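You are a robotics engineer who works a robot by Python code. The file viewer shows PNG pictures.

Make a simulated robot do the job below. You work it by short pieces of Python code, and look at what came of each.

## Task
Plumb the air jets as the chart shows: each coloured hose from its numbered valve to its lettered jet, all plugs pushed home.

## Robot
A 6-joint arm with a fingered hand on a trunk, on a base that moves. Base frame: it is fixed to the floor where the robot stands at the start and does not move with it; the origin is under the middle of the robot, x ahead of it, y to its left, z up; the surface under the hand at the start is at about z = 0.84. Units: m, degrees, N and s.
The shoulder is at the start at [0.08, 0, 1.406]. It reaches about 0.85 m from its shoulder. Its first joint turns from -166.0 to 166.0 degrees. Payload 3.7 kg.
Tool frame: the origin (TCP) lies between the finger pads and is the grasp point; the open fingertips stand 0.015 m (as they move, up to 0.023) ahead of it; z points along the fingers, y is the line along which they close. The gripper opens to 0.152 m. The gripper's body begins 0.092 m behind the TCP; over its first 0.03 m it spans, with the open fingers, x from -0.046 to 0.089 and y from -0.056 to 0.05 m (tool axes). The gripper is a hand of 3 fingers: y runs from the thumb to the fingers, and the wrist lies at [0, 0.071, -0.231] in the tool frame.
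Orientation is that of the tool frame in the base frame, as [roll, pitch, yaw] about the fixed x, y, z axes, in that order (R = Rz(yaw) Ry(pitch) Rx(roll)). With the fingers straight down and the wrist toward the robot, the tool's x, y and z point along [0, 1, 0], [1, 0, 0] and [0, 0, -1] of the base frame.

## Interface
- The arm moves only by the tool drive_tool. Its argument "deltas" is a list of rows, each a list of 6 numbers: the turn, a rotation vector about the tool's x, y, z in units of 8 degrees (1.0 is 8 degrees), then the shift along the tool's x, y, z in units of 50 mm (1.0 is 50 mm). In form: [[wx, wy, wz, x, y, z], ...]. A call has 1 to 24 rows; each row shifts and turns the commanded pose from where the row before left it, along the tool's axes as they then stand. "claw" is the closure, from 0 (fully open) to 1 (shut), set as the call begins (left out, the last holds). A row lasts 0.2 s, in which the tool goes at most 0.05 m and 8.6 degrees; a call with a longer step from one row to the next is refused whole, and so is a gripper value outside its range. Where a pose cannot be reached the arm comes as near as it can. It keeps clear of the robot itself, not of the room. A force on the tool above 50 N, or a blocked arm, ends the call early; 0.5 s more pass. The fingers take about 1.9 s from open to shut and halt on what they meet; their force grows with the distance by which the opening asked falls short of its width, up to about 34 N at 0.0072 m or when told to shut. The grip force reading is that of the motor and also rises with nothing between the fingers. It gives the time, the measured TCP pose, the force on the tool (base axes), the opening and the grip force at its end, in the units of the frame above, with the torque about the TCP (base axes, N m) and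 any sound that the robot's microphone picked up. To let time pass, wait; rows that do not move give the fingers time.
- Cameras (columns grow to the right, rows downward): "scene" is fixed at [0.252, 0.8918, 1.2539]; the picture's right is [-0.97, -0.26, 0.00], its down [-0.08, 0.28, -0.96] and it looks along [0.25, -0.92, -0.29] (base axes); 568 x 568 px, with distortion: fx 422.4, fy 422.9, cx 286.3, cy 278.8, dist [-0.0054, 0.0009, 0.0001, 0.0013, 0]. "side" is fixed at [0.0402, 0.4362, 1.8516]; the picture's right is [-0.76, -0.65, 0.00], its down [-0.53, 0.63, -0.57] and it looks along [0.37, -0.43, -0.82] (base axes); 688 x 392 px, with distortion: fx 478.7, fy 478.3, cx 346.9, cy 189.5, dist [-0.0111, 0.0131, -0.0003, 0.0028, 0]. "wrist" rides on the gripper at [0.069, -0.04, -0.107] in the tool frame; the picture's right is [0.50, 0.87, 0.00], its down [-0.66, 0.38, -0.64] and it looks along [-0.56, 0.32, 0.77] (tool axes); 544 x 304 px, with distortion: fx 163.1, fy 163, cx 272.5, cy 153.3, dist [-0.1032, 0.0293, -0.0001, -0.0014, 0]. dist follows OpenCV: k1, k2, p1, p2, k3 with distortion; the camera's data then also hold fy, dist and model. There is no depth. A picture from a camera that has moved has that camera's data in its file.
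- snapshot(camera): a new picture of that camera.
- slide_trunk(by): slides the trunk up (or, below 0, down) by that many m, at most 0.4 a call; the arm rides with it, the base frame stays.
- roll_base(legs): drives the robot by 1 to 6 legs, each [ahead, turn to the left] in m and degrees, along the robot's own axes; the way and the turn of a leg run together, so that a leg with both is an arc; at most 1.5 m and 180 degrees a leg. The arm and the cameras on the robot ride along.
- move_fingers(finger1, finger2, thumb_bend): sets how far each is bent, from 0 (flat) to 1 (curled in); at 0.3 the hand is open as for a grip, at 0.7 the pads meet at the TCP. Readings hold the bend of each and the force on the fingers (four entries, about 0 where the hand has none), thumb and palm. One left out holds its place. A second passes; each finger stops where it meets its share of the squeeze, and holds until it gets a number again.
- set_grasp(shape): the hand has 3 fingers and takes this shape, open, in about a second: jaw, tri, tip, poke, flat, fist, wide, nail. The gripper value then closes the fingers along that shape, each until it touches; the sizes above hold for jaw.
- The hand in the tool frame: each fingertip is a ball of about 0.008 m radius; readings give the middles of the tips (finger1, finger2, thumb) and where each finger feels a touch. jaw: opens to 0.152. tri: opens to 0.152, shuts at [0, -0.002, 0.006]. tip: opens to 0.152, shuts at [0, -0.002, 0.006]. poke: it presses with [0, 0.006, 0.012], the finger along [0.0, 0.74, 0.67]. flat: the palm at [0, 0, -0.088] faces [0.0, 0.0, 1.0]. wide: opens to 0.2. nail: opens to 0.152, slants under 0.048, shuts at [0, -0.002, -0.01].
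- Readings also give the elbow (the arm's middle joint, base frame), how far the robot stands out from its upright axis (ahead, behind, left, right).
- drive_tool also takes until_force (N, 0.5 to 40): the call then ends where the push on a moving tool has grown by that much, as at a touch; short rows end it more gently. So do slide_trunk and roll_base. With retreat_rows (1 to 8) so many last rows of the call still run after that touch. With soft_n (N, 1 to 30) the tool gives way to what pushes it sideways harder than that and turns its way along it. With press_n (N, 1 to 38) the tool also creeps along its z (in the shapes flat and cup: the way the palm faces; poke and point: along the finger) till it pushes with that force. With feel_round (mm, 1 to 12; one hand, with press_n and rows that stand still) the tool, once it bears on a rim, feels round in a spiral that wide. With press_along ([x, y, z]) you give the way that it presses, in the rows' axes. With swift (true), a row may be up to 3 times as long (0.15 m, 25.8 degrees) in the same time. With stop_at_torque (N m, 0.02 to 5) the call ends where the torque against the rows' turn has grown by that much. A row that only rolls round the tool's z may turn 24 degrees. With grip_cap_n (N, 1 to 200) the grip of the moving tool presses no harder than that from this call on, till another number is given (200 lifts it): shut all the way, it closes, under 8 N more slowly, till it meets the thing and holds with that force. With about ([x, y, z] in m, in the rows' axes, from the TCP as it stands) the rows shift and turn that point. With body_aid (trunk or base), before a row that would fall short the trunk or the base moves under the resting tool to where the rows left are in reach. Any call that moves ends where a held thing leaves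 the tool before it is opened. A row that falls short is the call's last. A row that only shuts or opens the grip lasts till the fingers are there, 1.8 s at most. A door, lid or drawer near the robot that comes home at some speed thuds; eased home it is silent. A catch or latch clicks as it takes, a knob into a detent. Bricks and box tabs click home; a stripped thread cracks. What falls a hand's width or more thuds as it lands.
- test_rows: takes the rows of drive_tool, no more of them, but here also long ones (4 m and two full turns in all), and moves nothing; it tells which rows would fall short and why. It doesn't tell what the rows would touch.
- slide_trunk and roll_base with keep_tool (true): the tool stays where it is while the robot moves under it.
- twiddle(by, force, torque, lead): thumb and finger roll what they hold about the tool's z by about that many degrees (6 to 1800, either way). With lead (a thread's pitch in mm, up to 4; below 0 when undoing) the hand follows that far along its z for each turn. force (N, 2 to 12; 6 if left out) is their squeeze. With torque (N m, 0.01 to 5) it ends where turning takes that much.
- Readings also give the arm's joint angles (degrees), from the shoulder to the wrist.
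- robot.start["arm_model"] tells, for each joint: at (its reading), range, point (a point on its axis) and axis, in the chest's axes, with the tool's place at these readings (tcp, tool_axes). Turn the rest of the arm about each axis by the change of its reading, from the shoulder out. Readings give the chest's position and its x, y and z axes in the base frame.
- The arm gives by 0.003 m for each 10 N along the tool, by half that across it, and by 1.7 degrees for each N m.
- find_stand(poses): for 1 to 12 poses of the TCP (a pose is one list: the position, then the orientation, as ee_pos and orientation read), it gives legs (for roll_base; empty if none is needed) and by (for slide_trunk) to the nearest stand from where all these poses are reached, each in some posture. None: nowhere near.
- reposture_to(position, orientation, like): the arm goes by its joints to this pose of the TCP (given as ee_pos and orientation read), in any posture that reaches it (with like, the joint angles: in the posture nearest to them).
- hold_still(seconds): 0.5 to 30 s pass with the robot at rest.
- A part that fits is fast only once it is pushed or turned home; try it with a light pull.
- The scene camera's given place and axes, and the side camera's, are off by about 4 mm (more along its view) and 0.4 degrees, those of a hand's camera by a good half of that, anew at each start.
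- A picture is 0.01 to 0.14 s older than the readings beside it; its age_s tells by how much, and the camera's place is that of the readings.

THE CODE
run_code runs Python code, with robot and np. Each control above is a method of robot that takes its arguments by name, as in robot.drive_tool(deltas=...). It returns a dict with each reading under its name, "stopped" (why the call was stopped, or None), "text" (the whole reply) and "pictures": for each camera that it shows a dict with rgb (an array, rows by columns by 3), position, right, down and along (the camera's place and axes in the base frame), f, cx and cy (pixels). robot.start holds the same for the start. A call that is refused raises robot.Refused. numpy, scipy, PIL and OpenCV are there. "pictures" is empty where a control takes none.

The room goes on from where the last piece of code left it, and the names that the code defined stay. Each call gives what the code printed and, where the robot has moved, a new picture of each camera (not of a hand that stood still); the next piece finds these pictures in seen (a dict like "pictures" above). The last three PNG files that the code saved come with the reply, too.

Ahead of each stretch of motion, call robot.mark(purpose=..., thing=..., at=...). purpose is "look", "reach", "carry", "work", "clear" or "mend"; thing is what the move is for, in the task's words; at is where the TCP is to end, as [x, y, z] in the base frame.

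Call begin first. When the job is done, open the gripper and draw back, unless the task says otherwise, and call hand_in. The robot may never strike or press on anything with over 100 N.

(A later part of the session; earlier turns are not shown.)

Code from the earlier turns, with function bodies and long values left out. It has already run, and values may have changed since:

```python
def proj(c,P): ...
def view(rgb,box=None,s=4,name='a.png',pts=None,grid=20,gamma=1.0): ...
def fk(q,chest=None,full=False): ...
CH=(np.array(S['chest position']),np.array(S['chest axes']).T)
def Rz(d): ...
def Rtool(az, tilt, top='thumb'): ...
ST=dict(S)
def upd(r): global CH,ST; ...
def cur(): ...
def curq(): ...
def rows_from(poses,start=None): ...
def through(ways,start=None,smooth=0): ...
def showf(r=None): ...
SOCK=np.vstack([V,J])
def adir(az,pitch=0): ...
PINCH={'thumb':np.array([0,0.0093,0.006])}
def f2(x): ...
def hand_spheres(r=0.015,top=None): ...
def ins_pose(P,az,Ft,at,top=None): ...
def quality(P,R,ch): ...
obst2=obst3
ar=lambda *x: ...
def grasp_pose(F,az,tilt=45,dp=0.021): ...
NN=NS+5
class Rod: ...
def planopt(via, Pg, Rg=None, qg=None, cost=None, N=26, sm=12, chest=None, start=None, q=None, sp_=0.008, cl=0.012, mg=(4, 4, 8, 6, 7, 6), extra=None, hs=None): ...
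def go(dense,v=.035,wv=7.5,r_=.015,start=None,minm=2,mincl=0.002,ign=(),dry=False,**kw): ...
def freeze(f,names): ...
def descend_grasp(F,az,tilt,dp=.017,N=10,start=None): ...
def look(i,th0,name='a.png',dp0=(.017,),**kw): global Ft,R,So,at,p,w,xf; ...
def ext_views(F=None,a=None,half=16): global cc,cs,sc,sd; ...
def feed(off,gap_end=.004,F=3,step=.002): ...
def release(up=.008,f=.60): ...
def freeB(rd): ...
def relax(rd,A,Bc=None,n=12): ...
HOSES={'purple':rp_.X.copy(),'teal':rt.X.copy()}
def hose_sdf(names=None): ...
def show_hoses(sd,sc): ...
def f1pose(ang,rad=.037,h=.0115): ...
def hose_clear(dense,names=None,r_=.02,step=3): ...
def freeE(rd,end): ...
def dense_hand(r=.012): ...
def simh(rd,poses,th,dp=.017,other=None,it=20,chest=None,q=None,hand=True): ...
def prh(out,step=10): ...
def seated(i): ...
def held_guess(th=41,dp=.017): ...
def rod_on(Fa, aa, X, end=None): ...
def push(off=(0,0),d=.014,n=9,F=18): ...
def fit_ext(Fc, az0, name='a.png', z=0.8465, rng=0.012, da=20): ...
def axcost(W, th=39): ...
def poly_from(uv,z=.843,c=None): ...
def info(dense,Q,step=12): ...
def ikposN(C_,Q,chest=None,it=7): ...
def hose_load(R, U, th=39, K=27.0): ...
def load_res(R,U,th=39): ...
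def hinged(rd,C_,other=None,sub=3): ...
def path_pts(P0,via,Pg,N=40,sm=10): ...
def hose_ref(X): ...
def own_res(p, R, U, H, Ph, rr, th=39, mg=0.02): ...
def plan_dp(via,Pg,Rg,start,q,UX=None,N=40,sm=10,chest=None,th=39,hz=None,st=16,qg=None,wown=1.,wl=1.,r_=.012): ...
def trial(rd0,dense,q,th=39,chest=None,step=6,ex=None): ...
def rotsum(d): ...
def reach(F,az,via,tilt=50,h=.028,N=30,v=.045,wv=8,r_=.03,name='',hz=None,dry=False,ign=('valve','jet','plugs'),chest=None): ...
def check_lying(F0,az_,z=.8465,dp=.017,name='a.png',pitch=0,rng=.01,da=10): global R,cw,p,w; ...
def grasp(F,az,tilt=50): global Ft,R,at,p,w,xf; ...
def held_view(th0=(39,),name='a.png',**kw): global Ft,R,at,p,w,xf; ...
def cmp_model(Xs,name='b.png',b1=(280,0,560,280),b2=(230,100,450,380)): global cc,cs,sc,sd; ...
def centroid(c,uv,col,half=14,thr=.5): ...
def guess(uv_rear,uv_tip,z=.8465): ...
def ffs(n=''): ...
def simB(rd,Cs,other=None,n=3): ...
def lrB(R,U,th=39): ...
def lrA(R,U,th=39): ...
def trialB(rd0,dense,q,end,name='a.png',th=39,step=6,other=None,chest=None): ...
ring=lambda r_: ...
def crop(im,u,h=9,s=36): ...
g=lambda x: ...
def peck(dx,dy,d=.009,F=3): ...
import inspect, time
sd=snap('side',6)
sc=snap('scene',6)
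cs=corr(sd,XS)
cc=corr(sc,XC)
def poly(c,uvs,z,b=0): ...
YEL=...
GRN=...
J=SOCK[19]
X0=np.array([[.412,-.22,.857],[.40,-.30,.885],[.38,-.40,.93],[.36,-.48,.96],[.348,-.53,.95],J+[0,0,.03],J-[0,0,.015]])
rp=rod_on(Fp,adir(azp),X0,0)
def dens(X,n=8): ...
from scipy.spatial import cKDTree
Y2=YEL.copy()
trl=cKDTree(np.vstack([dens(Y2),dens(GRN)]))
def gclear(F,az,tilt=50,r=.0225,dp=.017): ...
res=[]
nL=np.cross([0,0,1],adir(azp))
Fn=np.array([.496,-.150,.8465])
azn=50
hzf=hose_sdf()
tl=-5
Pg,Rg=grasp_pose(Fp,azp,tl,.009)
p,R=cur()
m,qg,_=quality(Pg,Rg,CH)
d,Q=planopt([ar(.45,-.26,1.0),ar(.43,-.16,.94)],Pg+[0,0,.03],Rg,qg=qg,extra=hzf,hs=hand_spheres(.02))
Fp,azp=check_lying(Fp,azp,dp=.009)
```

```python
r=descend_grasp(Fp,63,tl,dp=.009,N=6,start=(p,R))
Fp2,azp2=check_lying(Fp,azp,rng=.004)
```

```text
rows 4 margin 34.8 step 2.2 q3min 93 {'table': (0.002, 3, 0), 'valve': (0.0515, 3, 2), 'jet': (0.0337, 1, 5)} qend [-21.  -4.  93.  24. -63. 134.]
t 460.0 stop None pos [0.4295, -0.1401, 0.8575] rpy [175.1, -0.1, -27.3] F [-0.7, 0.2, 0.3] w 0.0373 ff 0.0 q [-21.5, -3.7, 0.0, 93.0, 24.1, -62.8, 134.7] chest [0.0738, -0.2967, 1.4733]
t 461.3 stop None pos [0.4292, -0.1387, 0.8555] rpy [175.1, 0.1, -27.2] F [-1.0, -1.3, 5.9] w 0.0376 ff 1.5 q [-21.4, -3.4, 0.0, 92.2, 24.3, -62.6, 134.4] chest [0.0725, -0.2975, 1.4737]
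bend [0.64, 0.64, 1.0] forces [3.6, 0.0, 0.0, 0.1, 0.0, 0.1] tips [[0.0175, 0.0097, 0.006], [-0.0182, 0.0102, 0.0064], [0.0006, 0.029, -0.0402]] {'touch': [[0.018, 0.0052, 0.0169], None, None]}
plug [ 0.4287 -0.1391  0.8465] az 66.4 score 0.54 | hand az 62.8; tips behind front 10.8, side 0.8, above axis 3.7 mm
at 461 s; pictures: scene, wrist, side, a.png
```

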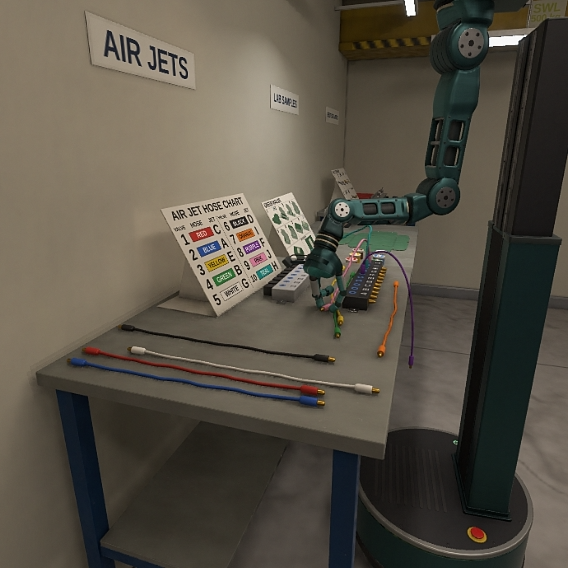

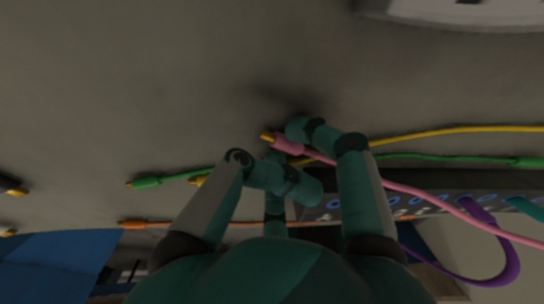

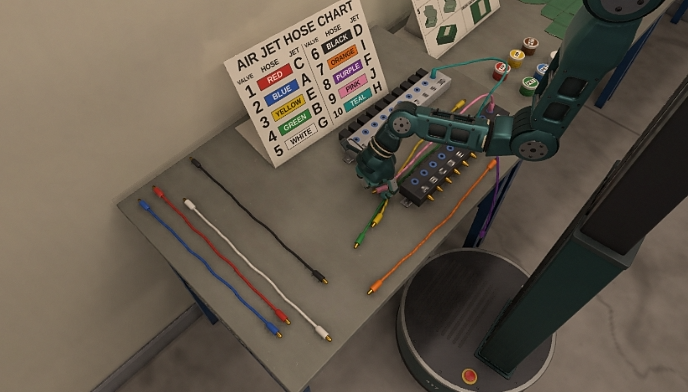

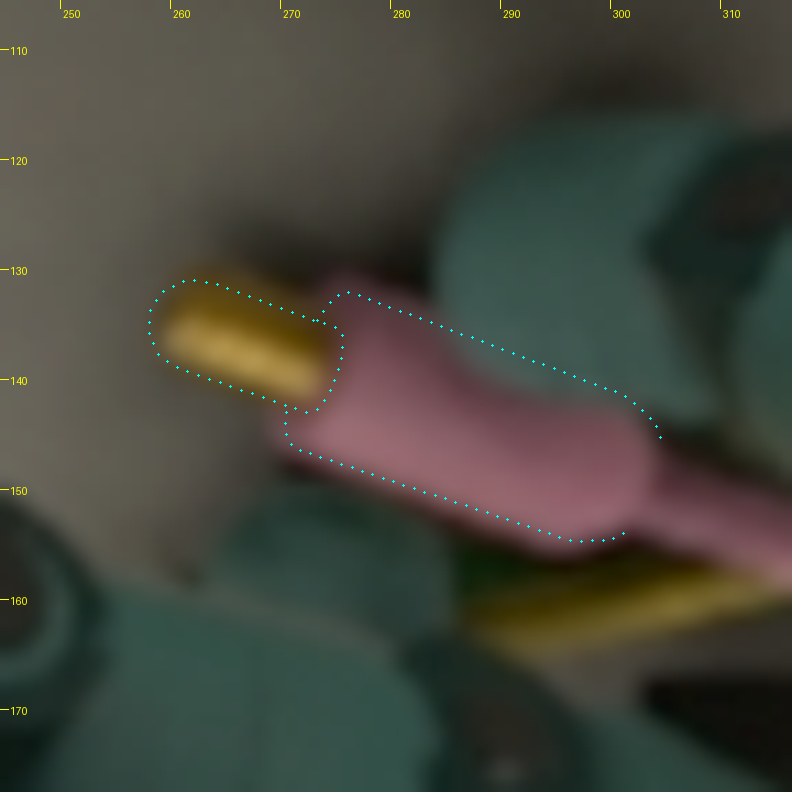

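```python
r=upd(robot.move_fingers(finger1=1,finger2=1)); showf()
if min(ST['finger forces'][:2])>3:
    p,R=cur(); Fl=R.T@(Fp2-p); R2=Rz(azn-64)@R; P2=Fn-R2@Fl; P2[2]=p[2]
    robot.mark(purpose='carry',thing='free pink plug to open table',at=[float(v) for v in P2])
    up=ar(0,0,.0035)
    d=through([(p+up+(P2-p)*.05,R),(P2+up,R2),(P2+[0,0,.0018],R2)],smooth=2)
    r=go(d,.012,4,ign=('table',)); showf()
    Fq,azq=check_lying(Fn,azn,rng=.006)
```

```text
bend [0.67, 0.7, 1.0] forces [13.2, 8.9, 0.1, 0.1, 0.0, 0.1] tips [[0.0137, 0.0082, 0.0044], [-0.0102, 0.0058, 0.0029], [0.0006, 0.029, -0.0402]] {'touch': [[0.0105, 0.0058, 0.0087], [-0.0052, 0.0057, 0.005], None]}
rows 7 margin 27.6 step 2.0 q3min 82 {'table': (0.0014, 6, 4), 'valve': (0.0048, 6, 1), 'jet': (0.0351, 0, 6)} qend [-17.   5.  83.  19. -58. 144.]
t 464.1 stop None pos [0.4966, -0.1478, 0.8558] rpy [174.9, 0.4, -40.8] F [-0.2, -0.2, 0.5] w 0.0378 ff 9.6 q [-16.8, 5.5, 0.0, 81.9, 20.3, -58.1, 143.5] chest [0.0737, -0.2969, 1.4744]
bend [0.66, 0.7, 1.0] forces [9.6, 8.8, 0.0, 0.0, 0.1, 0.0] tips [[0.0128, 0.0082, 0.0063], [-0.0102, 0.0058, 0.0029], [0.0006, 0.029, -0.0402]] {'touch': [[0.0078, 0.0069, 0.0073], [-0.0048, 0.0061, 0.0049], None]}
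plug [ 0.4967 -0.1479  0.8465] az 49.5 score 0.51 | hand az 49.2; tips behind front 8.9, side -0.9, above axis 5.2 mm
at 464 s; pictures: scene, wrist, side, a.png
```

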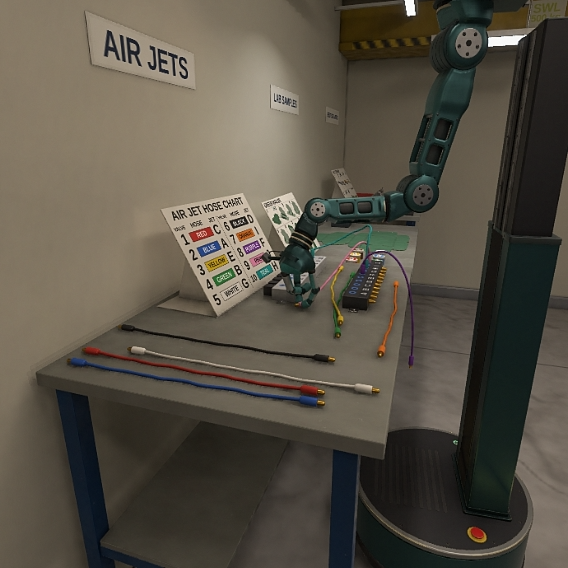

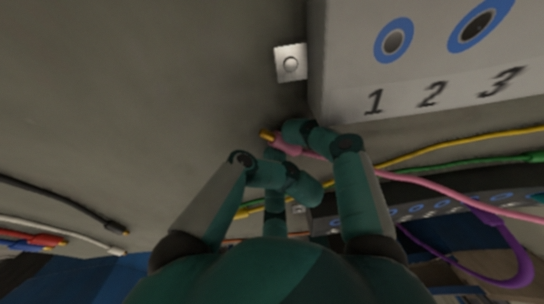

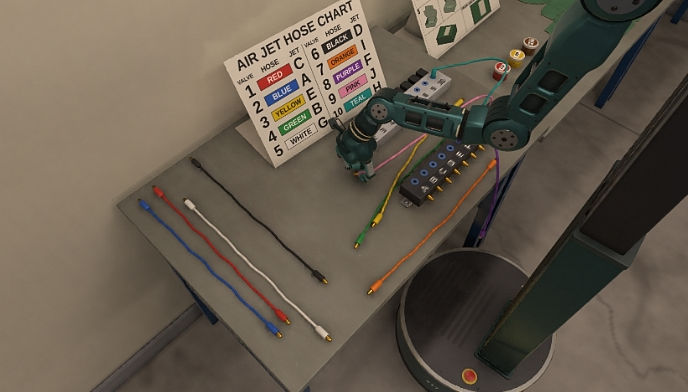

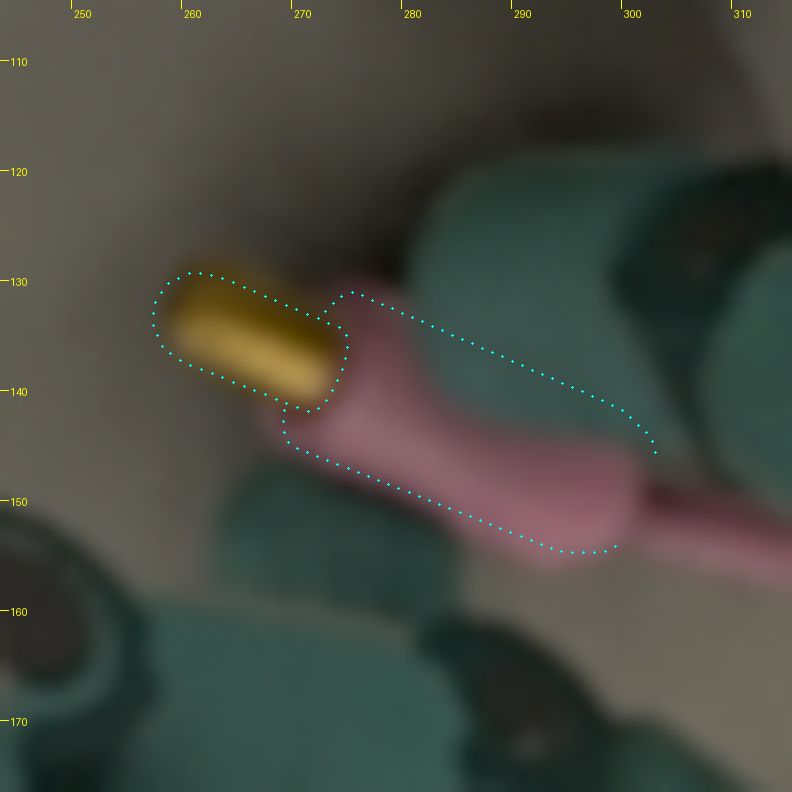

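```python
p,R=cur(); r=upd(robot.drive_tool(deltas=rows_from([(p-[0,0,.0015],R)]*2)))
r=upd(robot.move_fingers(finger1=.65,finger2=.65)); showf()
Fq,azq=check_lying(Fq,azq,rng=.008)
print(gclear(Fq,azq,r=.019))
```

```text
bend [0.65, 0.65, 1.0] forces [7.7, 0.0, 0.0, 0.1, 0.1, 0.0] tips [[0.0135, 0.0078, 0.0067], [-0.0171, 0.0097, 0.0015], [-0.0004, 0.0282, -0.0399]] {'touch': [[0.0152, 0.003, 0.0173], None, None]}
plug [ 0.4935 -0.1504  0.8465] az 59.0 score 0.49 | hand az 49.0; tips behind front 8.8, side 0.3, above axis 7.2 mm
{'valve': np.float64(0.0029461366603457974), 'jet': np.float64(0.025179656579059795), 'hoses': np.float64(0.005342361181875307)}
at 466 s; pictures: scene, wrist, side, a.png
```

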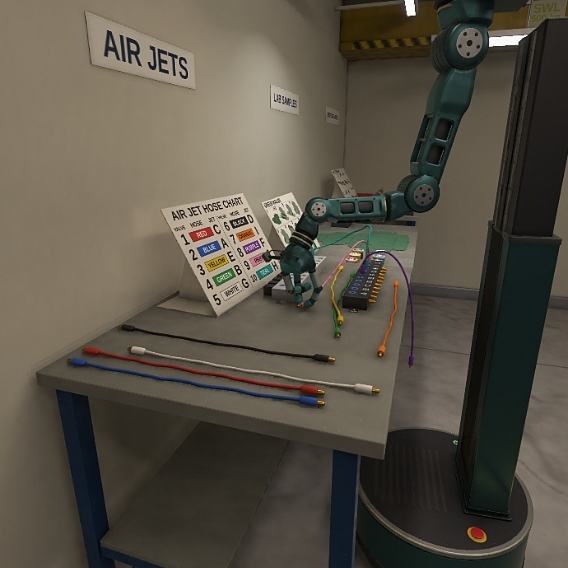

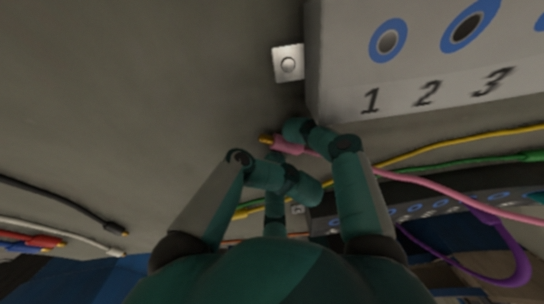

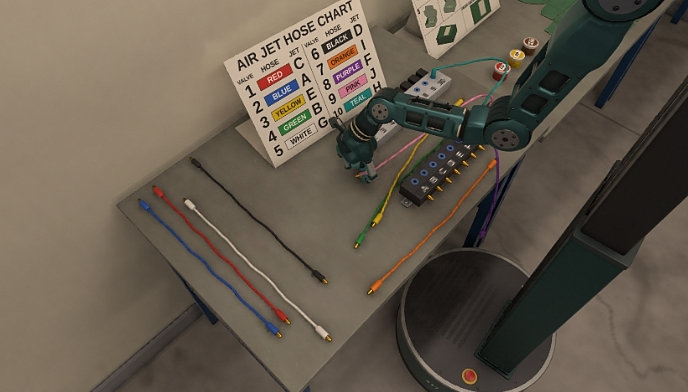

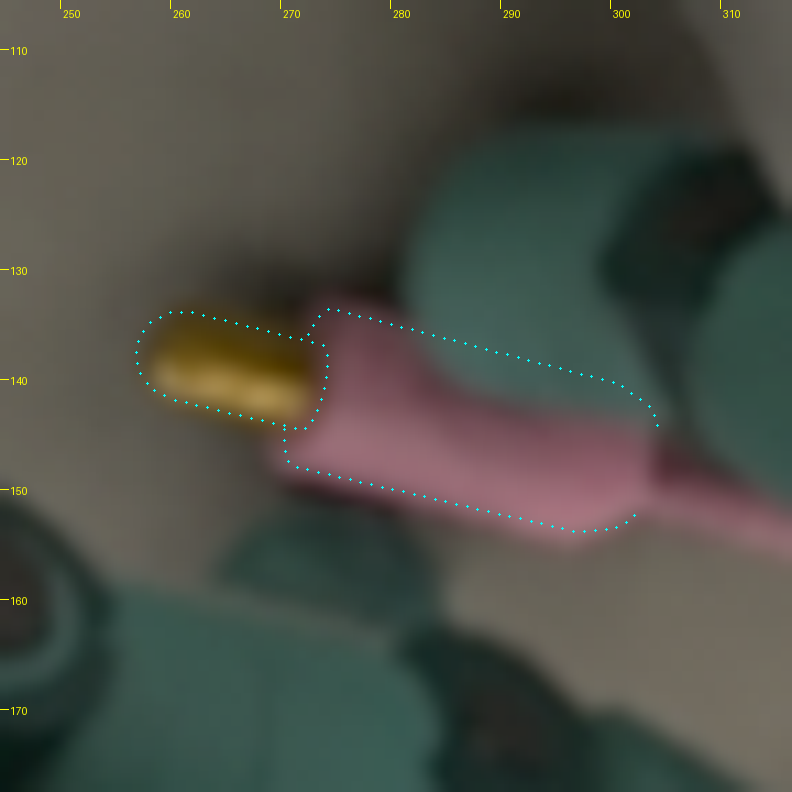

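```python
azg=55; Pg,Rg=grasp_pose(Fq,azg,50,.017)
relax(rp,(Fq,adir(azq)),seated(19),20); HOSES['pink']=rp.X.copy()
m,qg,dd=quality(Pg,Rg,CH); print(m,np.round(qg),dd,gclear(Fq,azg,r=.019))
for nme in HOSES:
    f=hose_sdf([nme]); hp,hr=hand_spheres(.018); pts=fk(qg,None,True)[2]; A=np.vstack([hp@Rg.T+Pg,np.linspace(pts[2],pts[4],8)]); dd=f(A)-np.r_[hr,.06,[.045]*7]; print(nme,round(dd.min(),3),dd.argmin())
Ft,at=held_guess(39)
for lean in (40,50,60,70,80,90,110,130):
    P_,R_=ins_pose(SOCK[8]+[0,0,.015],lean,Ft,at); m,q_,dd=quality(P_,R_,CH); P3,_=ins_pose(SOCK[8],lean,Ft,at)
    hp,hr=hand_spheres(.016); A=hp@R_.T+P3
    print(lean,round(m),None if q_ is None else np.round(q_),{k:round(float((v-hr).min()),3) for k,v in obst2(A).items() if (v-hr).min()<.03},round(float((hose_sdf(['teal'])(A)-hr).min()),3))
```

```text
1.2046615891748782 [ 16.  -3.  58. 102. -73.  53.] 0.0024093231783497565 {'valve': np.float64(0.0061523467616312975), 'jet': np.float64(0.021463605561495992), 'hoses': np.float64(0.004844604166833005)}
purple -0.0 15
teal 0.075 15
pink -0.0 9
40 1 [ 20.  46.  21.   1. -67. 122.] {'valve': 0.005, 'chart': 0.025, 'plugs': 0.01} 0.014
50 18 [ 19.  38.  38.   1. -76. 113.] {'valve': 0.005, 'chart': 0.003, 'plugs': 0.015} 0.019
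60 29 [ 18.  32.  49.   1. -81. 104.] {'valve': 0.005, 'chart': -0.005, 'plugs': 0.018} 0.022
70 31 [ 18.  28.  57.   1. -84.  94.] {'valve': 0.005, 'chart': 0.008, 'plugs': 0.021} 0.025
80 28 [ 18.  24.  63.   1. -87.  84.] {'valve': 0.005, 'chart': 0.024, 'plugs': 0.023} 0.027
90 25 [ 18.  20.  69.   1. -90.  74.] {'valve': 0.005, 'plugs': 0.024} 0.028
110 22 [ 21.  14.  78.   1. -93.  51.] {'valve': 0.005, 'plugs': 0.019} 0.023
130 20 [ 25.  10.  84.   0. -95.  27.] {'valve': 0.005, 'plugs': 0.012} 0.016
at 466 s; pictures: none, as the robot has not moved
```

```python
t0=time.time()
azg=56; TL=48.5; Pg,Rg=grasp_pose(Fq,azg,TL,.017); m,qg,dd=quality(Pg,Rg,CH); print(m,dd)
LEAN=75; Pi,Ri=ins_pose(SOCK[8]+[0,0,.03],LEAN,Ft,at); qi=quality(Pi,Ri,CH)[1]
via=[Pg+[0,-.01,.05],ar(.495,-.25,.97),ar(.52,-.40,.98),Pi+[-.003,.02,.03]]
N=34; C_=path_pts(Pg,via,Pi,N); UX=hinged(rp,C_,seated(19))
hz2=hose_sdf(['teal','purple'])
d,Q=plan_dp(via,Pi,Ri,(Pg,Rg),qg,UX,N=N,qg=qi,hz=hz2,wxz=8,lr=lrA); info(d,Q); print(rotsum(d),time.time()-t0)
o=trialB(rp,d,qg,0,'a.png',other=seated(19))
rs=Rod(rp.X.copy(),.14,.15,1.3); o2=trialB(rs,d,qg,0,'b.png',other=seated(19))
```

```text
3.2213341800263855 0.006442668360052771
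dp cost 309.3
[ 0.484 -0.165  0.857] head   56 pitch  -2 xz 0.00 [ 16.  -3.  59. 100. -73.  55.]
[ 0.483 -0.171  0.887] head   65 pitch -10 xz 0.00 [ 16.  -3.  75.  84. -77.  73.]
[ 0.484 -0.183  0.914] head   67 pitch -17 xz -0.00 [ 15.  -4.  87.  74. -79.  87.]
[ 0.488 -0.206  0.933] head   57 pitch -23 xz -0.01 [ 14.  -8. 100.  65. -72. 100.]
[ 0.492 -0.229  0.953] head   38 pitch -25 xz -0.00 [ 11. -14. 111.  54. -56. 118.]
[ 0.496 -0.254  0.969] head   21 pitch -25 xz -0.00 [  8. -18. 117.  38. -43. 138.]
[ 0.501 -0.283  0.972] head    9 pitch -25 xz -0.01 [  7. -19. 118.  23. -37. 155.]
[ 0.506 -0.314  0.974] head    1 pitch -23 xz -0.02 [ 10. -19. 118.  15. -33. 165.]
[ 0.511 -0.344  0.976] head  355 pitch -20 xz -0.03 [ 14. -19. 117.  15. -28. 166.]
[ 0.517 -0.375  0.978] head  349 pitch -16 xz -0.06 [ 18. -19. 114.  17. -21. 166.]
[ 0.523 -0.405  0.978] head  343 pitch  -8 xz -0.08 [ 21. -20. 108.  20.  -7. 165.]
[ 0.53  -0.432  0.969] head  337 pitch  -1 xz -0.10 [ 22. -18.  99.  22.   8. 164.]
[ 0.539 -0.459  0.959] head  336 pitch  -8 xz -0.10 [ 27. -14.  99.  20.  -3. 166.]
[ 0.548 -0.484  0.946] head  342 pitch -34 xz 0.17 [ 28.   0. 100.  11. -44. 156.]
[ 0.551 -0.502  0.922] head    3 pitch -84 xz 0.09 [ 19.  23.  69.   3. -86.  97.]
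261.18222086972065 17.38934350013733
[ 0.484 -0.165  0.857] kap -17.9 side  27.9 hand -0.000 (0, 26) mid [ 0.413 -0.369  0.926] tail [ 0.347 -0.54   0.882] az    0 pitch -90
[ 0.483 -0.171  0.887] kap  -4.4 side   5.9 hand -0.000 (1, 24) mid [ 0.407 -0.375  0.955] tail [ 0.347 -0.54   0.882] az    0 pitch -90
[ 0.484 -0.183  0.914] kap  -2.6 side   1.4 hand 0.001 (1, 24) mid [ 0.406 -0.386  0.988] tail [ 0.347 -0.54   0.882] az    0 pitch -90
[ 0.488 -0.206  0.933] kap   2.1 side -14.9 hand 0.003 (0, 26) mid [ 0.37  -0.387  1.009] tail [ 0.347 -0.54   0.882] az    0 pitch -90
[ 0.492 -0.229  0.953] kap  24.1 side -16.0 hand 0.008 (0, 26) mid [ 0.335 -0.383  1.003] tail [ 0.347 -0.54   0.882] az    0 pitch -90
[ 0.496 -0.254  0.969] kap  33.3 side  -6.6 hand 0.010 (0, 26) mid [ 0.321 -0.385  1.003] tail [ 0.347 -0.54   0.882] az    0 pitch -90
[ 0.501 -0.283  0.972] kap  37.6 side  -5.3 hand 0.011 (0, 26) mid [ 0.312 -0.387  1.   ] tail [ 0.347 -0.54   0.882] az    0 pitch -90
[ 0.506 -0.314  0.974] kap  39.7 side  -8.9 hand 0.012 (0, 26) mid [ 0.307 -0.388  0.997] tail [ 0.347 -0.54   0.882] az    0 pitch -90
[ 0.511 -0.344  0.976] kap  38.9 side -16.0 hand 0.012 (0, 26) mid [ 0.307 -0.387  0.994] tail [ 0.347 -0.54   0.882] az    0 pitch -90
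[ 0.517 -0.375  0.978] kap  35.8 side -22.9 hand 0.011 (0, 26) mid [ 0.312 -0.386  0.99 ] tail [ 0.347 -0.54   0.882] az    0 pitch -90
[ 0.523 -0.405  0.978] kap  28.1 side -28.9 hand 0.010 (0, 26) mid [ 0.322 -0.384  0.987] tail [ 0.347 -0.54   0.882] az    0 pitch -90
[ 0.53  -0.432  0.969] kap  18.9 side -33.6 hand 0.008 (0, 26) mid [ 0.338 -0.382  0.982] tail [ 0.347 -0.54   0.882] az    0 pitch -90
[ 0.539 -0.459  0.959] kap  28.4 side -43.4 hand 0.011 (0, 26) mid [ 0.356 -0.382  0.978] tail [ 0.347 -0.54   0.882] az    0 pitch -90
[ 0.548 -0.484  0.946] kap  31.7 side -73.2 hand 0.004 (0, 15) mid [ 0.376 -0.384  0.975] tail [ 0.347 -0.54   0.882] az    0 pitch -90
[ 0.551 -0.502  0.922] kap -66.4 side -61.9 hand 0.003 (0, 14) mid [ 0.406 -0.393  0.977] tail [ 0.347 -0.54   0.882] az    0 pitch -90
[ 0.551 -0.502  0.92 ] kap -75.0 side -50.7 hand 0.005 (0, 29) mid [ 0.408 -0.393  0.974] tail [ 0.347 -0.54   0.882] az    0 pitch -90
[ 0.484 -0.165  0.857] kap  -2.6 side   3.3 hand -0.000 (1, 24) mid [ 0.396 -0.364  0.917] tail [ 0.347 -0.54   0.882] az    0 pitch -90
[ 0.483 -0.171  0.887] kap  -0.8 side   0.3 hand 0.001 (1, 24) mid [ 0.401 -0.373  0.954] tail [ 0.347 -0.54   0.882] az    0 pitch -90
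[ 0.484 -0.183  0.914] kap  -0.3 side   0.0 hand 0.001 (1, 24) mid [ 0.404 -0.385  0.987] tail [ 0.347 -0.54   0.882] az    0 pitch -90
[ 0.488 -0.206  0.933] kap  -0.5 side  -0.3 hand 0.001 (1, 24) mid [ 0.386 -0.394  1.015] tail [ 0.347 -0.54   0.882] az    0 pitch -90
[ 0.492 -0.229  0.953] kap   0.5 side  -0.2 hand 0.002 (0, 26) mid [ 0.355 -0.394  1.026] tail [ 0.347 -0.54   0.882] az    0 pitch -90
[ 0.496 -0.254  0.969] kap   1.3 side   0.7 hand 0.002 (0, 26) mid [ 0.338 -0.396  1.031] tail [ 0.347 -0.54   0.882] az    0 pitch -90
[ 0.501 -0.283  0.972] kap   1.4 side   0.6 hand 0.002 (0, 26) mid [ 0.328 -0.4    1.033] tail [ 0.347 -0.54   0.882] az    0 pitch -90
[ 0.506 -0.314  0.974] kap   1.2 side  -0.1 hand 0.002 (0, 26) mid [ 0.321 -0.404  1.035] tail [ 0.347 -0.54   0.882] az    0 pitch -90
[ 0.511 -0.344  0.976] kap   1.0 side  -1.4 hand 0.002 (0, 26) mid [ 0.317 -0.407  1.034] tail [ 0.347 -0.54   0.882] az    0 pitch -90
[ 0.517 -0.375  0.978] kap   0.8 side  -2.6 hand 0.002 (0, 26) mid [ 0.315 -0.408  1.03 ] tail [ 0.347 -0.54   0.882] az    0 pitch -90
[ 0.523 -0.405  0.978] kap   0.8 side  -3.8 hand 0.002 (0, 26) mid [ 0.317 -0.404  1.019] tail [ 0.347 -0.54   0.882] az    0 pitch -90
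[ 0.53  -0.432  0.969] kap   1.0 side  -4.6 hand 0.002 (0, 26) mid [ 0.327 -0.396  1.002] tail [ 0.347 -0.54   0.882] az    0 pitch -90
[ 0.539 -0.459  0.959] kap   1.3 side  -6.1 hand 0.002 (0, 26) mid [ 0.341 -0.401  1.009] tail [ 0.347 -0.54   0.882] az    0 pitch -90
[ 0.548 -0.484  0.946] kap  -3.5 side  -6.3 hand 0.000 (1, 24) mid [ 0.367 -0.442  1.06 ] tail [ 0.347 -0.54   0.882] az    0 pitch -90
[ 0.551 -0.502  0.922] kap  -0.2 side   0.0 hand 0.002 (0, 26) mid [ 0.428 -0.527  1.084] tail [ 0.347 -0.54   0.882] az    0 pitch -90
[ 0.551 -0.502  0.92 ] kap   0.4 side  -1.0 hand 0.002 (0, 26) mid [ 0.434 -0.528  1.082] tail [ 0.347 -0.54   0.882] az    0 pitch -90
at 466 s; pictures: a.png, b.png
```

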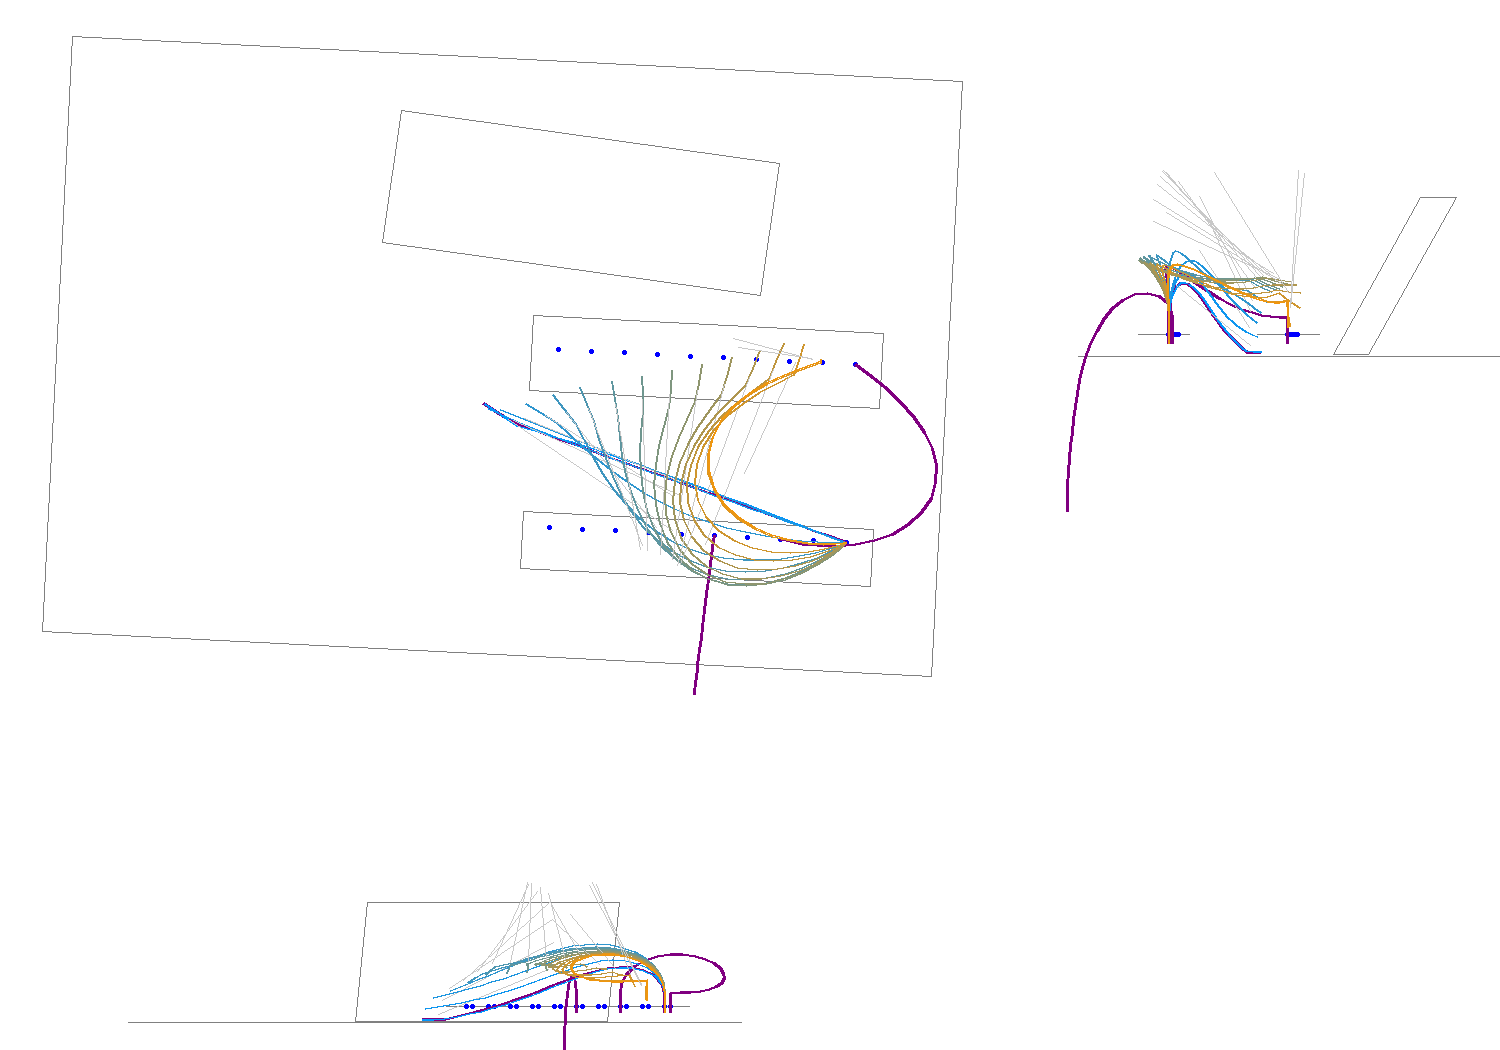

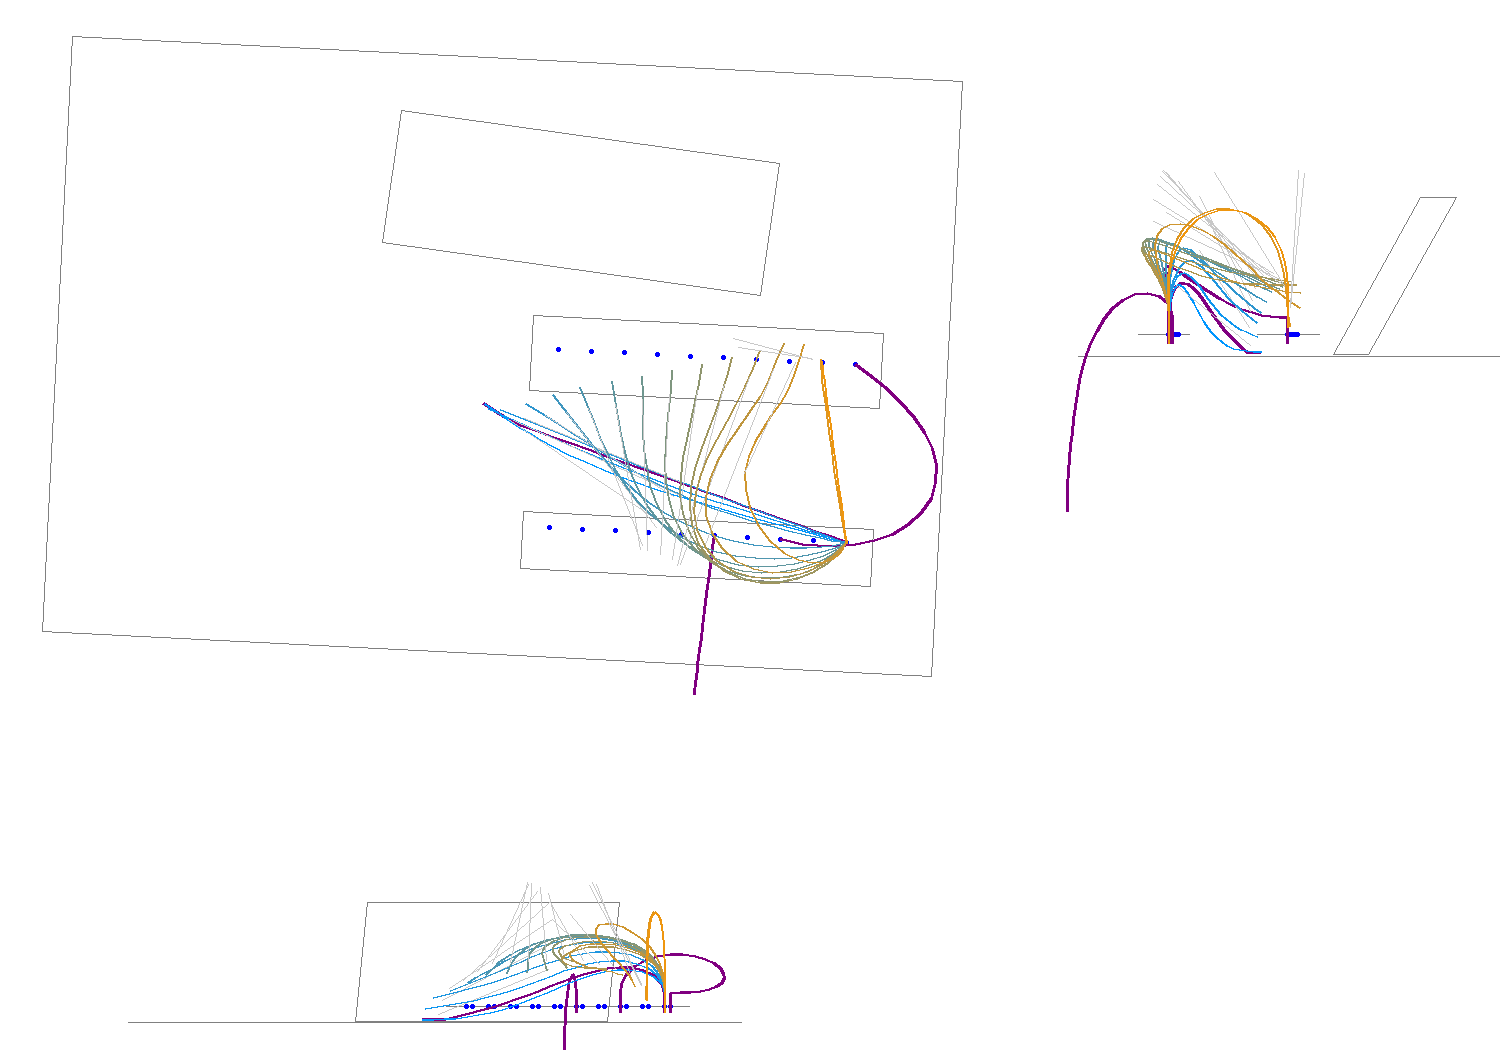

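```python
def manual(keys,n=90,sm=25):
    # keys: (pinch point, az, tilt); smooth path through them
    K=np.array([np.r_[k[0],k[1],k[2]] for k in keys],float); c=np.r_[0,np.cumsum(np.maximum(np.linalg.norm(np.diff(K[:,:3],axis=0),axis=1),np.hypot(np.diff(K[:,3]),np.diff(K[:,4]))*.0025))]
    u=np.linspace(0,c[-1],n); A=np.stack([np.interp(u,c,K[:,j]) for j in range(5)],1)
    for k in range(sm): A[1:-1]=(A[:-2]+A[2:]+2*A[1:-1])/4
    return [(a[:3]-Rtool(a[3],a[4])@PINCH['thumb'],Rtool(a[3],a[4])) for a in A]
G0=Fq-adir(azg)*.017; V=SOCK[8]
keys=[(G0,azg,TL),(G0+[0,-.005,.04],60,35),(ar(.49,-.22,.96),66,5),(ar(.51,-.33,.985),70,-25),(ar(.54,-.46,.97),73,-36),(V+[0,0,.07],75,-39),(V+[0,0,.045],75,-39)]
d=manual(keys); info(d,[qg],10); print(rotsum(d))
o=trialB(rp,d,qg,0,'a.png',other=seated(19),step=4)
rs=Rod(rp.X.copy(),.14,.15,1.3); o2=trialB(rs,d,qg,0,'b.png',other=seated(19),step=4)
```

```text
[ 0.484 -0.165  0.857] head   56 pitch  -2 xz 0.00 [ 16.  -3.  59. 100. -73.  55.]
[ 0.486 -0.175  0.906] head   60 pitch -19 xz 0.00 [ 10.  -7.  91.  72. -68.  91.]
[ 0.491 -0.201  0.948] head   64 pitch -37 xz -0.00 [  5.  -2. 105.  49. -80. 114.]
[ 0.498 -0.238  0.973] head   66 pitch -52 xz 0.00 [  2.   5. 107.  35. -95. 121.]
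[ 0.507 -0.286  0.982] head   68 pitch -66 xz 0.00 [   2.   11.  104.   23. -104.  120.]
[ 0.517 -0.336  0.986] head   70 pitch -76 xz 0.00 [   3.   15.   98.   14. -108.  114.]
[ 0.528 -0.386  0.98 ] head   71 pitch -81 xz 0.00 [   7.   18.   92.   10. -107.  106.]
[ 0.54  -0.436  0.973] head   72 pitch -85 xz 0.00 [  12.   21.   85.    5. -105.   99.]
[ 0.547 -0.483  0.955] head   74 pitch -88 xz -0.00 [ 16.  23.  76.   2. -99.  92.]
89.8743069170308
[ 0.484 -0.165  0.857] kap -17.9 side  27.9 hand -0.000 (0, 26) mid [ 0.413 -0.369  0.926] tail [ 0.347 -0.54   0.882] az    0 pitch -90
[ 0.486 -0.171  0.897] kap   2.6 side  15.0 hand 0.003 (0, 26) mid [ 0.407 -0.377  0.964] tail [ 0.347 -0.54   0.882] az    0 pitch -90
[ 0.489 -0.19   0.931] kap  16.6 side   2.2 hand 0.006 (0, 26) mid [ 0.399 -0.391  1.005] tail [ 0.347 -0.54   0.882] az    0 pitch -90
[ 0.493 -0.213  0.961] kap  43.7 side -46.6 hand 0.012 (0, 15) mid [ 0.348 -0.384  1.009] tail [ 0.347 -0.54   0.882] az    0 pitch -90
[ 0.5   -0.248  0.975] kap  46.7 side -70.8 hand 0.005 (0, 15) mid [ 0.327 -0.384  1.005] tail [ 0.347 -0.54   0.882] az    0 pitch -90
[ 0.507 -0.286  0.982] kap  36.9 side -82.7 hand -0.000 (0, 15) mid [ 0.318 -0.382  0.99 ] tail [ 0.347 -0.54   0.882] az    0 pitch -90
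[ 0.515 -0.326  0.986] kap -16.2 side -84.2 hand -0.007 (0, 14) mid [ 0.328 -0.371  0.98 ] tail [ 0.347 -0.54   0.882] az    0 pitch -90
[ 0.524 -0.366  0.983] kap -34.1 side -82.5 hand -0.005 (0, 14) mid [ 0.334 -0.378  0.994] tail [ 0.347 -0.54   0.882] az    0 pitch -90
[ 0.533 -0.406  0.977] kap -43.5 side -78.8 hand -0.003 (0, 14) mid [ 0.344 -0.382  0.999] tail [ 0.347 -0.54   0.882] az    0 pitch -90
[ 0.542 -0.446  0.97 ] kap -55.3 side -70.9 hand -0.000 (0, 14) mid [ 0.363 -0.385  0.996] tail [ 0.347 -0.54   0.882] az    0 pitch -90
[ 0.547 -0.483  0.955] kap -69.4 side -56.5 hand 0.004 (0, 14) mid [ 0.389 -0.388  0.984] tail [ 0.347 -0.54   0.882] az    0 pitch -90
[ 0.55  -0.503  0.926] kap -75.4 side -50.0 hand 0.005 (0, 29) mid [ 0.406 -0.393  0.976] tail [ 0.347 -0.54   0.882] az    0 pitch -90
[ 0.55  -0.503  0.921] kap -75.5 side -49.9 hand 0.005 (0, 29) mid [ 0.408 -0.393  0.974] tail [ 0.347 -0.54   0.882] az    0 pitch -90
[ 0.484 -0.165  0.857] kap  -2.6 side   3.3 hand -0.000 (1, 24) mid [ 0.396 -0.364  0.917] tail [ 0.347 -0.54   0.882] az    0 pitch -90
[ 0.486 -0.171  0.897] kap   0.5 side   0.9 hand 0.002 (0, 26) mid [ 0.394 -0.372  0.964] tail [ 0.347 -0.54   0.882] az    0 pitch -90
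[ 0.489 -0.19   0.931] kap   2.0 side   0.3 hand 0.002 (0, 26) mid [ 0.399 -0.389  1.007] tail [ 0.347 -0.54   0.882] az    0 pitch -90
[ 0.493 -0.213  0.961] kap   4.0 side   0.0 hand 0.003 (0, 26) mid [ 0.405 -0.409  1.039] tail [ 0.347 -0.54   0.882] az    0 pitch -90
[ 0.5   -0.248  0.975] kap   4.8 side  -0.4 hand 0.003 (0, 26) mid [ 0.41  -0.432  1.061] tail [ 0.347 -0.54   0.882] az    0 pitch -90
[ 0.507 -0.286  0.982] kap   5.4 side  -1.0 hand 0.003 (0, 26) mid [ 0.412 -0.455  1.077] tail [ 0.347 -0.54   0.882] az    0 pitch -90
[ 0.515 -0.326  0.986] kap   5.7 side  -1.7 hand 0.003 (0, 26) mid [ 0.412 -0.474  1.087] tail [ 0.347 -0.54   0.882] az    0 pitch -90
[ 0.524 -0.366  0.983] kap   4.6 side  -2.2 hand 0.003 (0, 26) mid [ 0.412 -0.493  1.093] tail [ 0.347 -0.54   0.882] az    0 pitch -90
[ 0.533 -0.406  0.977] kap   3.6 side  -2.5 hand 0.003 (0, 26) mid [ 0.411 -0.508  1.097] tail [ 0.347 -0.54   0.882] az    0 pitch -90
[ 0.542 -0.446  0.97 ] kap   2.6 side  -2.9 hand 0.002 (0, 26) mid [ 0.412 -0.519  1.098] tail [ 0.347 -0.54   0.882] az    0 pitch -90
[ 0.547 -0.483  0.955] kap   1.4 side  -2.5 hand 0.002 (0, 26) mid [ 0.417 -0.526  1.095] tail [ 0.347 -0.54   0.882] az    0 pitch -90
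[ 0.55  -0.503  0.926] kap   0.5 side  -1.2 hand 0.002 (0, 26) mid [ 0.431 -0.529  1.085] tail [ 0.347 -0.54   0.882] az    0 pitch -90
[ 0.55  -0.503  0.921] kap   0.4 side  -0.9 hand 0.002 (0, 26) mid [ 0.433 -0.529  1.083] tail [ 0.347 -0.54   0.882] az    0 pitch -90
at 466 s; pictures: a.png, b.png
```

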